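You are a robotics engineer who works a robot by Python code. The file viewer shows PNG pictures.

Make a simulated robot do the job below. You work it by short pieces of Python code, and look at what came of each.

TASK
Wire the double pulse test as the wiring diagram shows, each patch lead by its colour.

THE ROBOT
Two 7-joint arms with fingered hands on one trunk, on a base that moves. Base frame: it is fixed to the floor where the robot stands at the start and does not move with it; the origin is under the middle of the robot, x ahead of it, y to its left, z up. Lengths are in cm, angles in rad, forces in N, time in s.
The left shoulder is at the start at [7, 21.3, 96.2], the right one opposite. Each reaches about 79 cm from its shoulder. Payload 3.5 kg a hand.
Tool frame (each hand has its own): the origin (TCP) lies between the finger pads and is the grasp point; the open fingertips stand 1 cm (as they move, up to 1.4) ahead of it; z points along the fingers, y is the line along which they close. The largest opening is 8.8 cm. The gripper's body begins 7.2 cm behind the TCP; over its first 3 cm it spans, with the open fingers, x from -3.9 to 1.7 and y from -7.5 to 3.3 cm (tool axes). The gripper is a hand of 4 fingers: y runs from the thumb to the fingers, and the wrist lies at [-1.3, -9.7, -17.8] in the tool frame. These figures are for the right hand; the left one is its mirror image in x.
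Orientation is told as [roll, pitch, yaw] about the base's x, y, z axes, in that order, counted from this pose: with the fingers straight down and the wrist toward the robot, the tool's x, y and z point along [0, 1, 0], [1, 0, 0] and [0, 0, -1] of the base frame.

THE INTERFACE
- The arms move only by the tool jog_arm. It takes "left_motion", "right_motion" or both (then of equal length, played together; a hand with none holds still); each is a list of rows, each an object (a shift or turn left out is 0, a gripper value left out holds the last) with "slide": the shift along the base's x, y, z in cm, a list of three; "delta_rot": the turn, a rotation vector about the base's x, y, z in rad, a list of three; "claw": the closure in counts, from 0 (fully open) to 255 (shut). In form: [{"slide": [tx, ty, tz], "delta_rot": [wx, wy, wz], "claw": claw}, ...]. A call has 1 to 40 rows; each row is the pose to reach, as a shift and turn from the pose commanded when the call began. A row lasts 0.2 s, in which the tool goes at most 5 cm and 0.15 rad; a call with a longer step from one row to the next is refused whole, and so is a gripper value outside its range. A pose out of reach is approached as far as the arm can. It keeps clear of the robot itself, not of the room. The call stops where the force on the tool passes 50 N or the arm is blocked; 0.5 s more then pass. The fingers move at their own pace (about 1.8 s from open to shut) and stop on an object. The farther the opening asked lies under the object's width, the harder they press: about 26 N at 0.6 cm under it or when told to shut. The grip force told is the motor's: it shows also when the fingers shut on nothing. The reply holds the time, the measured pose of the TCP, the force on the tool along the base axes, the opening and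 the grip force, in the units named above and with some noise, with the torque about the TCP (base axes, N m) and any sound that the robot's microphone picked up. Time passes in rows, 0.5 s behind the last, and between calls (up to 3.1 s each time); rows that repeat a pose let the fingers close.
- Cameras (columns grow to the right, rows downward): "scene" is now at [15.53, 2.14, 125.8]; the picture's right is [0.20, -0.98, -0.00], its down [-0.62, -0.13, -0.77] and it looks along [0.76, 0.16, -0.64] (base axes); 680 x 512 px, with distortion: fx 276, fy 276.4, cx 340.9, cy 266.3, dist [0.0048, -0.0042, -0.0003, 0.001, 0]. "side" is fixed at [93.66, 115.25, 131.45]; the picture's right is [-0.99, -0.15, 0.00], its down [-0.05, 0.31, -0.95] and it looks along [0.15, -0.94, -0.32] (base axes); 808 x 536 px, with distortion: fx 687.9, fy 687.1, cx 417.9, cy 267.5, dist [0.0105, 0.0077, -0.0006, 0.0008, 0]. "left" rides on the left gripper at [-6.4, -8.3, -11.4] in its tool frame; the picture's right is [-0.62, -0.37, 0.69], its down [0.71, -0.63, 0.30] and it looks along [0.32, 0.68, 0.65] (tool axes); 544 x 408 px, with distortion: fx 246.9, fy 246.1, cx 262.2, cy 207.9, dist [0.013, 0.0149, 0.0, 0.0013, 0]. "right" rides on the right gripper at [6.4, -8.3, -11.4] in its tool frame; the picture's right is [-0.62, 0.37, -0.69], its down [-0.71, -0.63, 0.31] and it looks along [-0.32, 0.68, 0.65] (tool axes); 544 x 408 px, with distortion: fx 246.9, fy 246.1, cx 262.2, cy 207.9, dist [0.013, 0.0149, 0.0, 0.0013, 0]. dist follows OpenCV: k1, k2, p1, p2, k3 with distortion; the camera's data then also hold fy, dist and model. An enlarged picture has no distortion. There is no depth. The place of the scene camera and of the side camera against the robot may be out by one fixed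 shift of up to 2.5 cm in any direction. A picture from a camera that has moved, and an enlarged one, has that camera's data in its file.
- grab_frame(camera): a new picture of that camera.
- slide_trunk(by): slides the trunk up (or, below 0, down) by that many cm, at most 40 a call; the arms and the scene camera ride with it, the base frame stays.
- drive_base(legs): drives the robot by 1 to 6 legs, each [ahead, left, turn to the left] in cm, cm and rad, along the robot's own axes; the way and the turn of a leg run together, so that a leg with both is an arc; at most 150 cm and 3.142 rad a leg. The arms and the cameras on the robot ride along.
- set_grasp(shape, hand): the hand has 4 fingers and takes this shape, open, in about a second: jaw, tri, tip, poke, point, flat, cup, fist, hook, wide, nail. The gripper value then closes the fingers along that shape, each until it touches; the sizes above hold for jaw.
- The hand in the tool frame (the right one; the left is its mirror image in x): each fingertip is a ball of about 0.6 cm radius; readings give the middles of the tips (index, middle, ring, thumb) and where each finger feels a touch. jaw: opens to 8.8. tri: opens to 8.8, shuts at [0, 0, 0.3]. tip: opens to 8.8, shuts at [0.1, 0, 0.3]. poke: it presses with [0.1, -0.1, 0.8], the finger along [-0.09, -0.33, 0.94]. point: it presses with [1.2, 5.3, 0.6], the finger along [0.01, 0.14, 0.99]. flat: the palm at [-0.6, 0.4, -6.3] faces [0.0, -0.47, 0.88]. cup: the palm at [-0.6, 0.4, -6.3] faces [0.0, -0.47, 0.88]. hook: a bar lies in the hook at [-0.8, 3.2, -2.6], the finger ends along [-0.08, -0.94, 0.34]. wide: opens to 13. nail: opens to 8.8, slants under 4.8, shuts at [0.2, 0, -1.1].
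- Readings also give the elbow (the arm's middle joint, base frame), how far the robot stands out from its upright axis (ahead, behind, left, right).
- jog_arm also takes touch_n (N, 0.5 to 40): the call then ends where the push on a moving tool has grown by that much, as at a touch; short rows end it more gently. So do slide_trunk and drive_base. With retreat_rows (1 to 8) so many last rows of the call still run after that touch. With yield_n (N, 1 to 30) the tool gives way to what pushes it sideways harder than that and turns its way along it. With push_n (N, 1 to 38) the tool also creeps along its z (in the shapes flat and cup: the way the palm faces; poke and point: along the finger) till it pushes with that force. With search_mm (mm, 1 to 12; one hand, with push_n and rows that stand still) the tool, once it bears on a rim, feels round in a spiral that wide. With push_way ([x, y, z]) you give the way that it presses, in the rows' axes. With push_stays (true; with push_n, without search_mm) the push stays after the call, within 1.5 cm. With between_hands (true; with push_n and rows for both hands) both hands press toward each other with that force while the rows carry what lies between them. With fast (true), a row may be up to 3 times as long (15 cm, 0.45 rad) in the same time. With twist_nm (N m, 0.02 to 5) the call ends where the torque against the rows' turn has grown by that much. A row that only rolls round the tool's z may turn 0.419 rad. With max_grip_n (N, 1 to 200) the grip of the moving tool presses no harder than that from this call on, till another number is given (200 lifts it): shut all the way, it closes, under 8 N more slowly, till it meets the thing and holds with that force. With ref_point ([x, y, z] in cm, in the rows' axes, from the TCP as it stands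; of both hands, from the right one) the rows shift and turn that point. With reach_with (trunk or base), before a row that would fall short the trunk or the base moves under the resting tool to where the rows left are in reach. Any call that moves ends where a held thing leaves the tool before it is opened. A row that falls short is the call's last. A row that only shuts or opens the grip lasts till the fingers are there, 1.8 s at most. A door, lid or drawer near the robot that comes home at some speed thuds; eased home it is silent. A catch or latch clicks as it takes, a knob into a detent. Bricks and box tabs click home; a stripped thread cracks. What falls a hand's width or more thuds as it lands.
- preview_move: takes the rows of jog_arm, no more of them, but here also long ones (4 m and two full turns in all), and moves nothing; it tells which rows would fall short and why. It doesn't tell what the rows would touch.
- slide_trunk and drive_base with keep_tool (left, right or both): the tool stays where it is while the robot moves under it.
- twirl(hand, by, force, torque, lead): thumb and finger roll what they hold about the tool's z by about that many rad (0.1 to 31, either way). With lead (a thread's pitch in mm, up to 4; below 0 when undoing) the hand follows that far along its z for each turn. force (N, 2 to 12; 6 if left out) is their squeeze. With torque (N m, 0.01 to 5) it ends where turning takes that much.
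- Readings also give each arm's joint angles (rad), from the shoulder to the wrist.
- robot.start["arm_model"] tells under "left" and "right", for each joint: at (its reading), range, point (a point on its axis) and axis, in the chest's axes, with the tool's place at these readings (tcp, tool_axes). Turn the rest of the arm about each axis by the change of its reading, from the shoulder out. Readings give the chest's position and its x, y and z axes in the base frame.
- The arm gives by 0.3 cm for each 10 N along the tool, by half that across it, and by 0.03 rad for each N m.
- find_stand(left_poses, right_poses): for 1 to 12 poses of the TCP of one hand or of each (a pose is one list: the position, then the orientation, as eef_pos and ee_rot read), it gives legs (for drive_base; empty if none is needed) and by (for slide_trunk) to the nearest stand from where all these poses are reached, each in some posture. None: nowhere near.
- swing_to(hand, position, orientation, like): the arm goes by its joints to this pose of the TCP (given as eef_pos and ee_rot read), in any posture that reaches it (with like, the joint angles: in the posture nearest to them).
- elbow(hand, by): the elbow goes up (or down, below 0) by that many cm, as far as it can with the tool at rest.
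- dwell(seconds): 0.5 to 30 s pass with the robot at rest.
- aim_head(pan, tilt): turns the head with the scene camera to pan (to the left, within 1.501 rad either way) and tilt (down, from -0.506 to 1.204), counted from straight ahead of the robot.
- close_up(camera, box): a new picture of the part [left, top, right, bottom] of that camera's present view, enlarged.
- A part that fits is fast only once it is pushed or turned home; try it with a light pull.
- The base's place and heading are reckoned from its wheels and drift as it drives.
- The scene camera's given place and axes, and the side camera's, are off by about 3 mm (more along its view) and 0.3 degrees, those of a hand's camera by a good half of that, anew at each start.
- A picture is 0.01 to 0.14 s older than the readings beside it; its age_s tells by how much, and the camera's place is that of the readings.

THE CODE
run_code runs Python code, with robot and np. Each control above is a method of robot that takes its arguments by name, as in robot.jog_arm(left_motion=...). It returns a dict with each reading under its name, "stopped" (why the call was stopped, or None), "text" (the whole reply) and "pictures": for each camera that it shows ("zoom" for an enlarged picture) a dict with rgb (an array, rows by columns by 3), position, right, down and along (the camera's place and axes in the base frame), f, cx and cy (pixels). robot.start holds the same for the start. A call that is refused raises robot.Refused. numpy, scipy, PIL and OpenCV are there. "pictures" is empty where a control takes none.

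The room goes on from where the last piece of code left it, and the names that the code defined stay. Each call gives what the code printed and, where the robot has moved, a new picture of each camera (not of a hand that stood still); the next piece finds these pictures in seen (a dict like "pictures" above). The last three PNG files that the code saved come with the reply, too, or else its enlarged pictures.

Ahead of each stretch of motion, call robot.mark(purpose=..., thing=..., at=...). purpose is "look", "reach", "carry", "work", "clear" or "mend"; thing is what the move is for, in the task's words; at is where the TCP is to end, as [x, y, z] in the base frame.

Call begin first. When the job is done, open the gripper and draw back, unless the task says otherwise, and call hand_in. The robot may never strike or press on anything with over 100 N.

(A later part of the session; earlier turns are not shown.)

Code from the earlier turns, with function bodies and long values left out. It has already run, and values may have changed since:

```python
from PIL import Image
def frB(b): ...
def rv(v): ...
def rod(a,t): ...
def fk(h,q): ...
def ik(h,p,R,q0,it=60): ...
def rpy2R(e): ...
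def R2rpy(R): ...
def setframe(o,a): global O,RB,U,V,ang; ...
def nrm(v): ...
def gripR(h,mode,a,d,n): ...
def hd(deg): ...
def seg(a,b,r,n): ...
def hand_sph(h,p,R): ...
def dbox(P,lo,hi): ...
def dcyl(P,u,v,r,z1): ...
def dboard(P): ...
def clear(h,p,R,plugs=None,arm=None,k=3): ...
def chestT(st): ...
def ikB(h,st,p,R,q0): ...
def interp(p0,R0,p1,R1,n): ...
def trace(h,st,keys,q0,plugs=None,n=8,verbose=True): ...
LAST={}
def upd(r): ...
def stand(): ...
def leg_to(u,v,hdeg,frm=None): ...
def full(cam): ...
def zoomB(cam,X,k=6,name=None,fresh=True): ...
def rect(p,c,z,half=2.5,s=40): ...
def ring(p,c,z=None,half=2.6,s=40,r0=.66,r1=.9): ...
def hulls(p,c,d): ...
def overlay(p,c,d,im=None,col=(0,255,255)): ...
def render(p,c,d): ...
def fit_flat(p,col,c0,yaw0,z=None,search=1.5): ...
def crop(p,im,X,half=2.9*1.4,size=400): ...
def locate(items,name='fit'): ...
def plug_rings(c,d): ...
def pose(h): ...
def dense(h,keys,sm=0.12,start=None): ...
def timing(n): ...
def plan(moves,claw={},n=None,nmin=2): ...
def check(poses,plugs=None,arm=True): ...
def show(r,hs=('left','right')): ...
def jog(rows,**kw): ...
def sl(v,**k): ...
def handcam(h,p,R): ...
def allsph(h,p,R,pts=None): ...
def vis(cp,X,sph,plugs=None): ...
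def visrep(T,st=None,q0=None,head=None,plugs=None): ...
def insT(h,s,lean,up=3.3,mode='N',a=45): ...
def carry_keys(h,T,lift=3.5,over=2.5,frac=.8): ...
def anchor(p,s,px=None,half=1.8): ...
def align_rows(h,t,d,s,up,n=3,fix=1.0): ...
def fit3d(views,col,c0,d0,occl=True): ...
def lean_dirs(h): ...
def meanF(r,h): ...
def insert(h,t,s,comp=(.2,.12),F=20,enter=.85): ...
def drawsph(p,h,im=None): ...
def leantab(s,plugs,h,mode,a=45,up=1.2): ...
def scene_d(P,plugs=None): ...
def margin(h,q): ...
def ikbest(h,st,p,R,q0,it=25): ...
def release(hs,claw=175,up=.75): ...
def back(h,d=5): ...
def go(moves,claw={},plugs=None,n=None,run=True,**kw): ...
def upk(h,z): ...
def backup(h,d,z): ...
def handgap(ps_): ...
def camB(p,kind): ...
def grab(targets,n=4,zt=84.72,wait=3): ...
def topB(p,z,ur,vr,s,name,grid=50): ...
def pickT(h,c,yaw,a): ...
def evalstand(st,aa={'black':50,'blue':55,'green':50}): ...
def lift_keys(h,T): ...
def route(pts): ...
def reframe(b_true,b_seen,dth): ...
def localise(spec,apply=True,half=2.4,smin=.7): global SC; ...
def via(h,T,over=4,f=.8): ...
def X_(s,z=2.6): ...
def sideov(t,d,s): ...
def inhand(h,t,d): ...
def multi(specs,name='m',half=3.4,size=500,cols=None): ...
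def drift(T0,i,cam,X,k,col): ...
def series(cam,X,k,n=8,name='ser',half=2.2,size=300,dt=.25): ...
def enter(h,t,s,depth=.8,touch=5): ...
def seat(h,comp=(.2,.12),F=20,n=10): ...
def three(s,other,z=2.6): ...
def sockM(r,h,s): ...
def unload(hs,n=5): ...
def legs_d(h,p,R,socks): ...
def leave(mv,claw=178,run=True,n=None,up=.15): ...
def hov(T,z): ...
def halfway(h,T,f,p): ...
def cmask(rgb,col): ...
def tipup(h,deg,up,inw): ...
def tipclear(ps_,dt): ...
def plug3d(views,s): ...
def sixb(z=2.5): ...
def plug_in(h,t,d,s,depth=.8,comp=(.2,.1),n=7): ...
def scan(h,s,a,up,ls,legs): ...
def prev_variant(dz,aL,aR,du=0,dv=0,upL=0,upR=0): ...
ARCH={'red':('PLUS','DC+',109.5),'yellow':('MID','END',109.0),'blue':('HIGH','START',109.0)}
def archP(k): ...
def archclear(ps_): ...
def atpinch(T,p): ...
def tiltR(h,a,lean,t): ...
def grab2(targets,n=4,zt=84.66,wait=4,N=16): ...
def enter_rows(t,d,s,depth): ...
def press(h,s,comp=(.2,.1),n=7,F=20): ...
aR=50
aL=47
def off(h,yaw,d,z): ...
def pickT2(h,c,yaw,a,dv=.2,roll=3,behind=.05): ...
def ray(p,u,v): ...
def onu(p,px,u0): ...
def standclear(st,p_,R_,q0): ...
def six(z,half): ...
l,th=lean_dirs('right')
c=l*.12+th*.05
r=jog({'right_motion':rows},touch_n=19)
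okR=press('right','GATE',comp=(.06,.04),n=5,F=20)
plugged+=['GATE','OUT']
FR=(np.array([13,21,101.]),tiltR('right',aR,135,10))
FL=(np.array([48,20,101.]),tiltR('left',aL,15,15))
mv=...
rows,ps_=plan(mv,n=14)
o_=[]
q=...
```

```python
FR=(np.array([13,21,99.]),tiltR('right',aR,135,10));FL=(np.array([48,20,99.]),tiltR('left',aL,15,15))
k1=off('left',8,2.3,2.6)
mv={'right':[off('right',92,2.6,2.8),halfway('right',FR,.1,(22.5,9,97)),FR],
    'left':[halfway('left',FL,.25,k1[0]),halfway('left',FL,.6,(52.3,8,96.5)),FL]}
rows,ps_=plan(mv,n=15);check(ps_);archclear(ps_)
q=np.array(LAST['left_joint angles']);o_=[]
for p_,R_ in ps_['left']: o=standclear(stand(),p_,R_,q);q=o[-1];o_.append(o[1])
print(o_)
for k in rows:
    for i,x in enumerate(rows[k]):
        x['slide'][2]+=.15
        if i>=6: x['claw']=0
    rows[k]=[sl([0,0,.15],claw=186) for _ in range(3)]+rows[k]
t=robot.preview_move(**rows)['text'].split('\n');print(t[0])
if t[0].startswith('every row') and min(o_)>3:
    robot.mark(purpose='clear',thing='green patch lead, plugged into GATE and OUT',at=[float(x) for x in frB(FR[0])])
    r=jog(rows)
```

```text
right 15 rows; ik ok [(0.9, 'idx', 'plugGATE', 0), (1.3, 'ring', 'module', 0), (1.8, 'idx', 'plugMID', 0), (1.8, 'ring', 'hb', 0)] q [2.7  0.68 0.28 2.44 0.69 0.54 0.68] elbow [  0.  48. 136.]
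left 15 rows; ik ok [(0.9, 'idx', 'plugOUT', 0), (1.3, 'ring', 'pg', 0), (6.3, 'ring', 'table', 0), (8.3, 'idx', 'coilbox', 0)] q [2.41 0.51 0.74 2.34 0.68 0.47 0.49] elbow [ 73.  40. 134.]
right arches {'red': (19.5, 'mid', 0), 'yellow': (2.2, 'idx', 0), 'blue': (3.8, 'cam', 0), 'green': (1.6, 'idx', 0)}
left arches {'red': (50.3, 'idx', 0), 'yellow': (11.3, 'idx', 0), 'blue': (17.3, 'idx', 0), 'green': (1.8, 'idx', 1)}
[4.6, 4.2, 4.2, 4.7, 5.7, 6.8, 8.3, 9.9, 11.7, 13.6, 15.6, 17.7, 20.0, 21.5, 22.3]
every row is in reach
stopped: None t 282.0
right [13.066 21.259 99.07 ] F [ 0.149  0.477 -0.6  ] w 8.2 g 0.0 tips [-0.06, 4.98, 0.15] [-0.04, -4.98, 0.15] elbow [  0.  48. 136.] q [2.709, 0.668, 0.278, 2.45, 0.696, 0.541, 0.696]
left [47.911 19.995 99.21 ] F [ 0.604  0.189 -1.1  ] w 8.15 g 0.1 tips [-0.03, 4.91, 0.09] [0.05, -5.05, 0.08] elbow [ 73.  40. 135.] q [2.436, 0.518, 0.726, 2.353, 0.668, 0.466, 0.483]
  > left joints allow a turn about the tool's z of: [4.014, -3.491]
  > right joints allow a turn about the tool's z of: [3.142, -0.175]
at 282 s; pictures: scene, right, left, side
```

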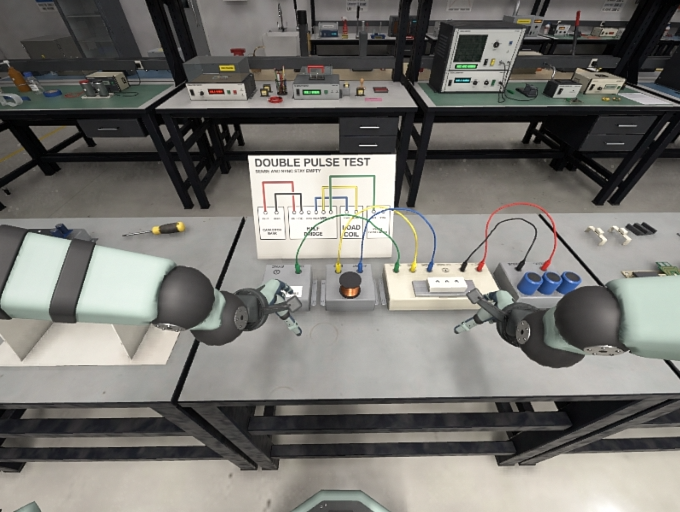

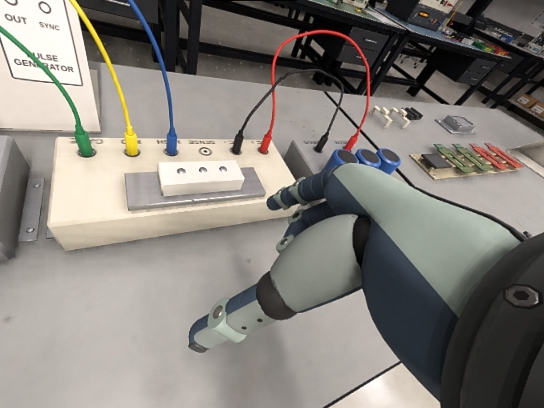

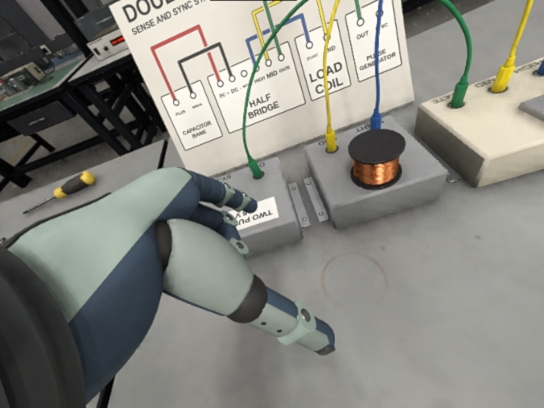

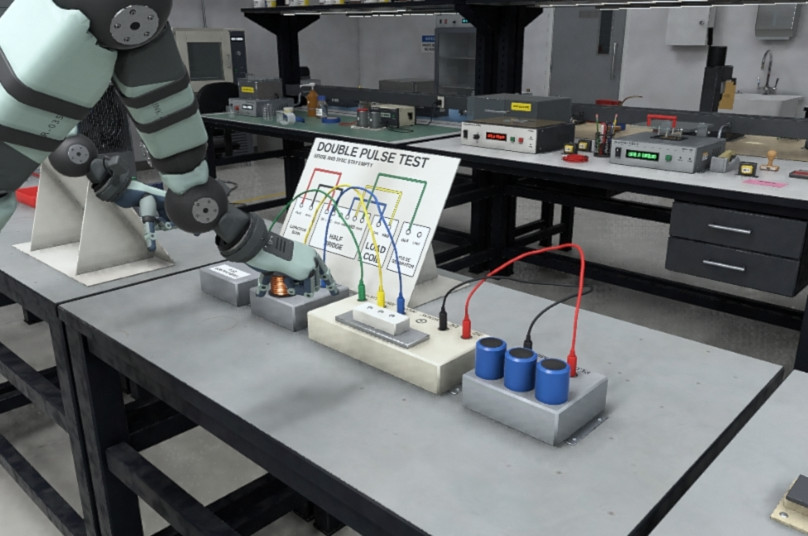

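```python
names=['PLUS','MINUS','DC+','DC-','SENSE','HIGH','MID','GATE','START','END','OUT','SYNC']
Ta=multi([('scene',X_(s,1.0),8) for s in names],name='final_scene',half=3.6,size=380,cols=4)
cams={'PLUS':'side','MINUS':'right','DC+':'side','DC-':'side','SENSE':'side','HIGH':'right','MID':'right','GATE':'side','START':'left','END':'left','OUT':'left','SYNC':'left'}
Tb=multi([(cams[s],X_(s,1.0),9 if cams[s]=='side' else 5) for s in names],name='final_other',half=3.0,size=380,cols=4)
p=robot.close_up(camera='scene',box=[240,145,405,269])['pictures']['zoom'];Image.fromarray(p['rgb']).resize((1360,1024),Image.BICUBIC).save('diag.png')
```

```text
at 290 s; pictures: final_scene.png, final_other.png, diag.png
```

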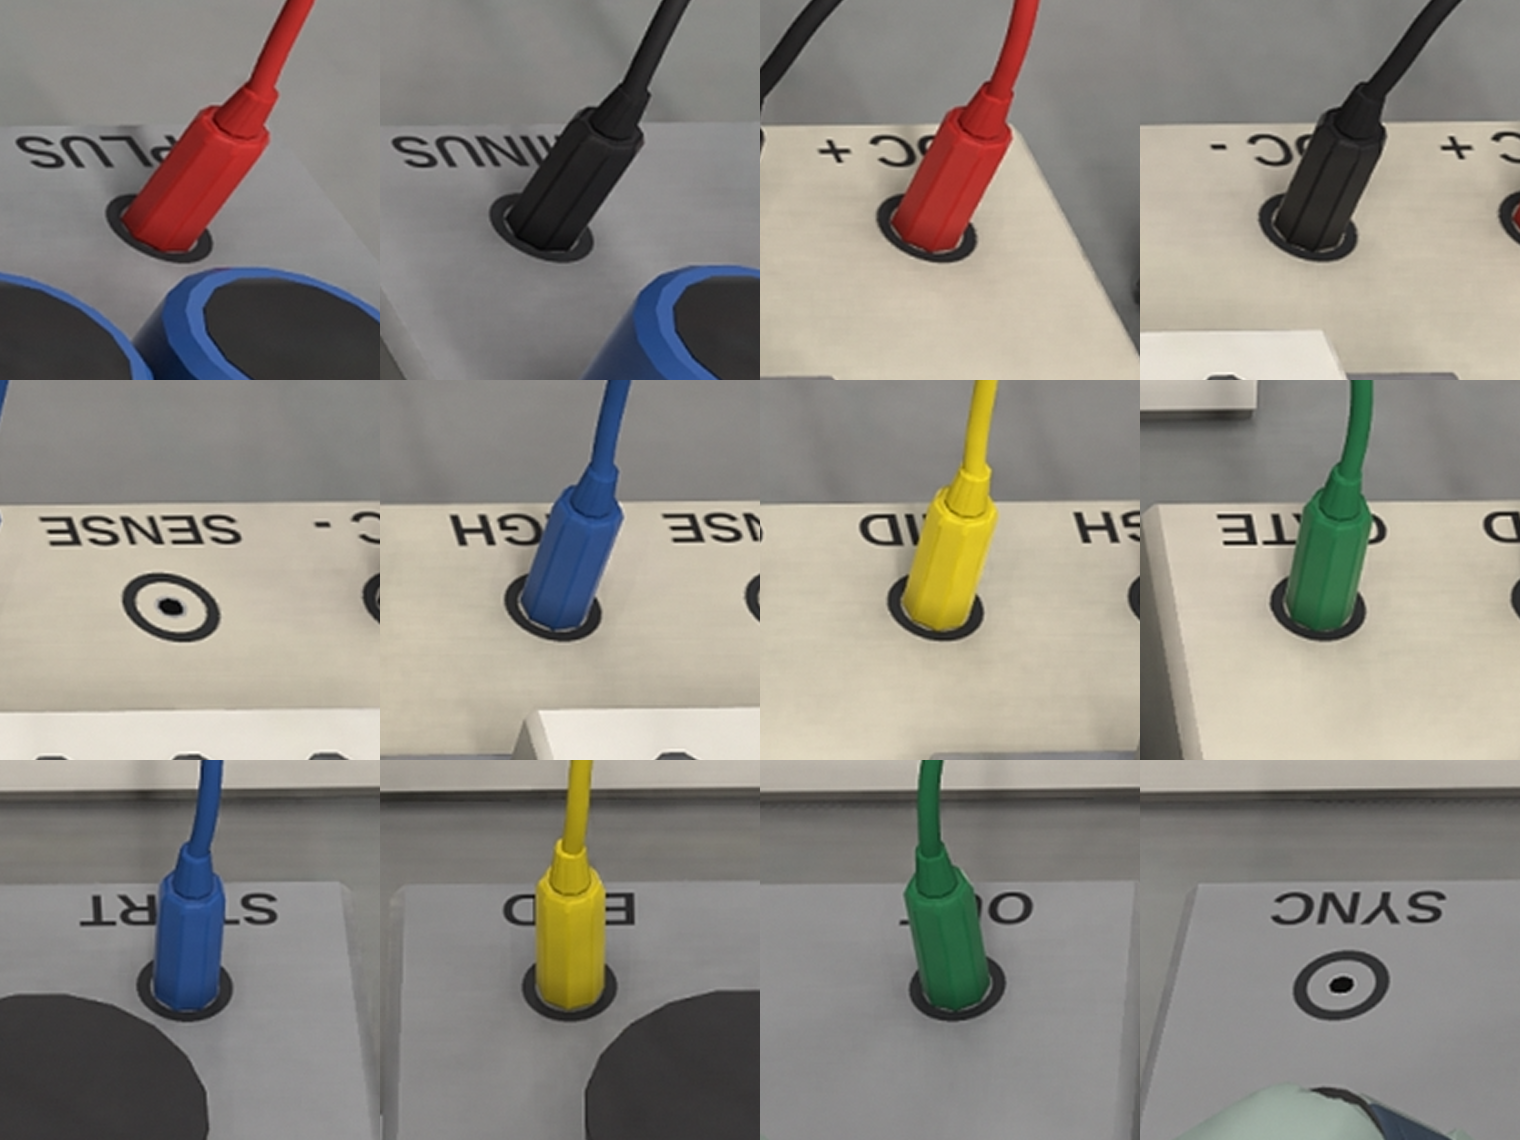

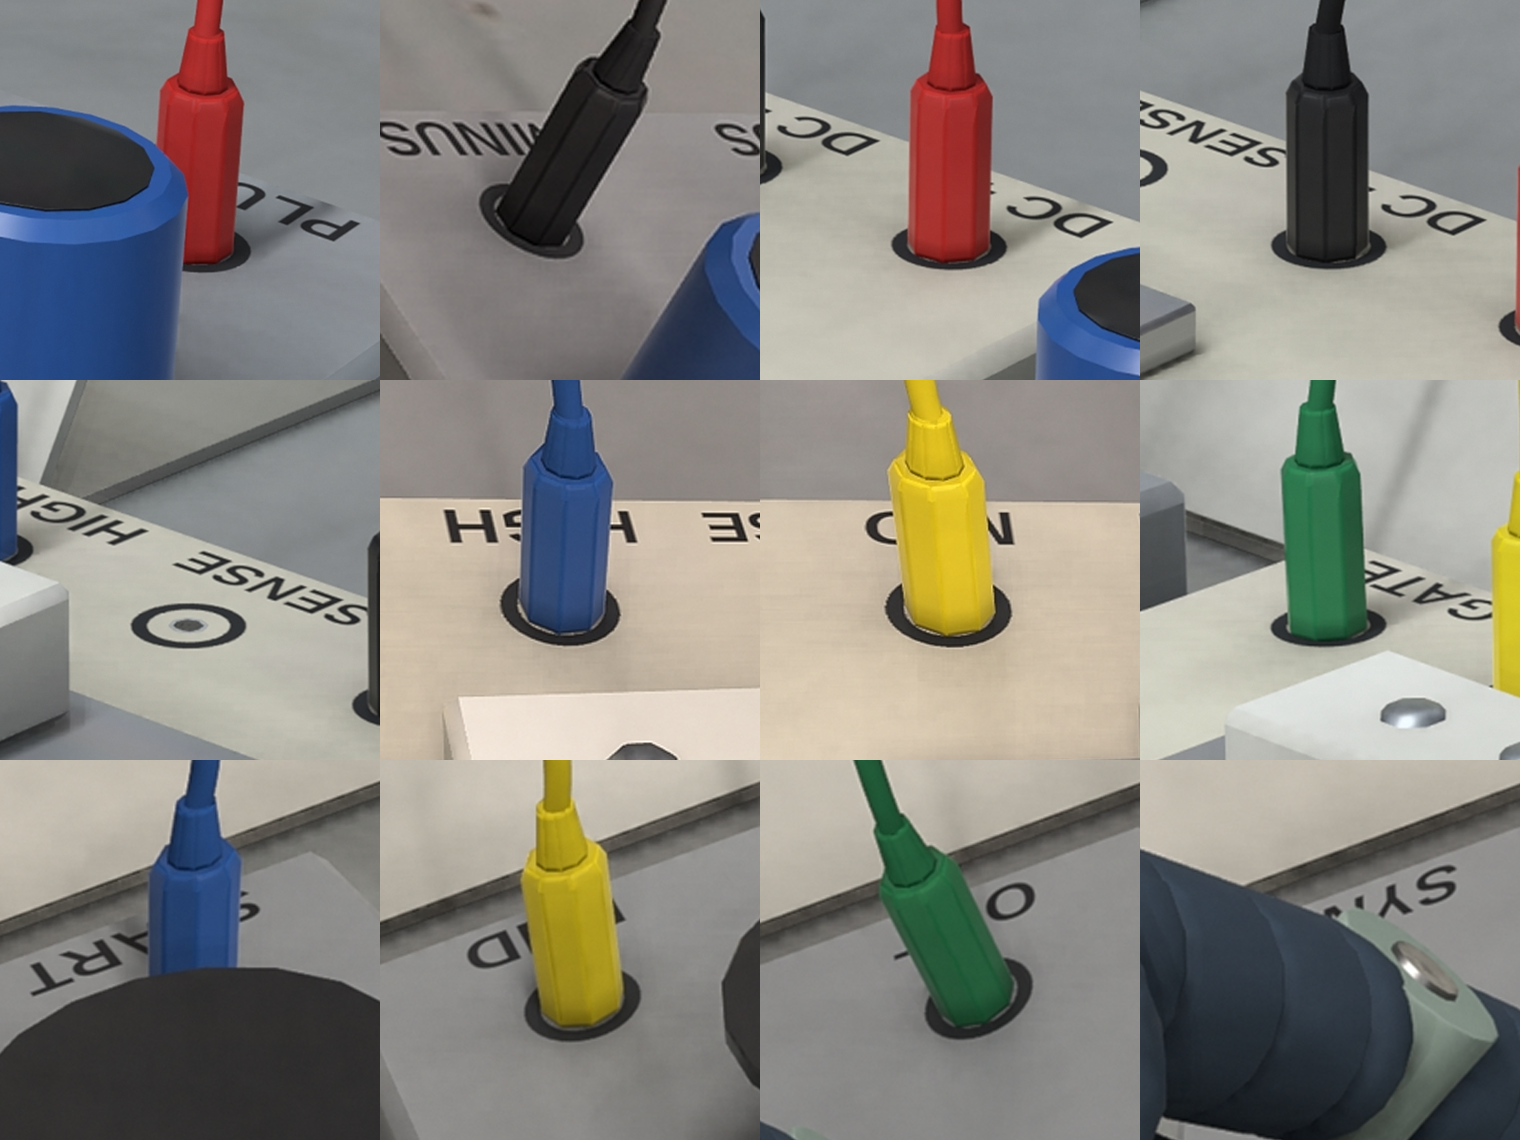

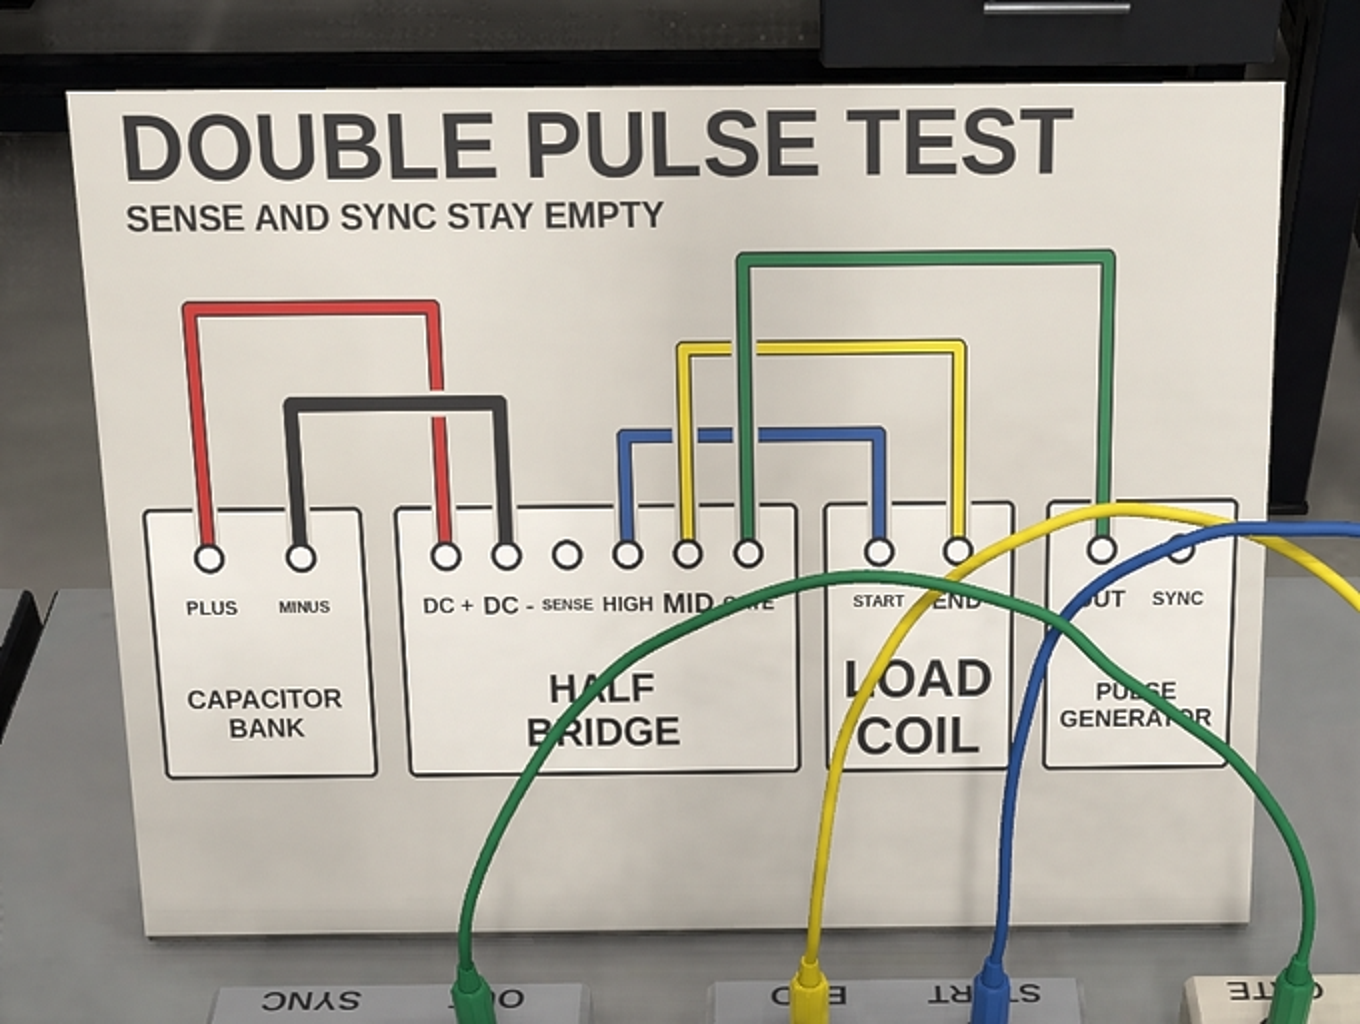

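Request:
hand_in()

```text
Handed in.
```

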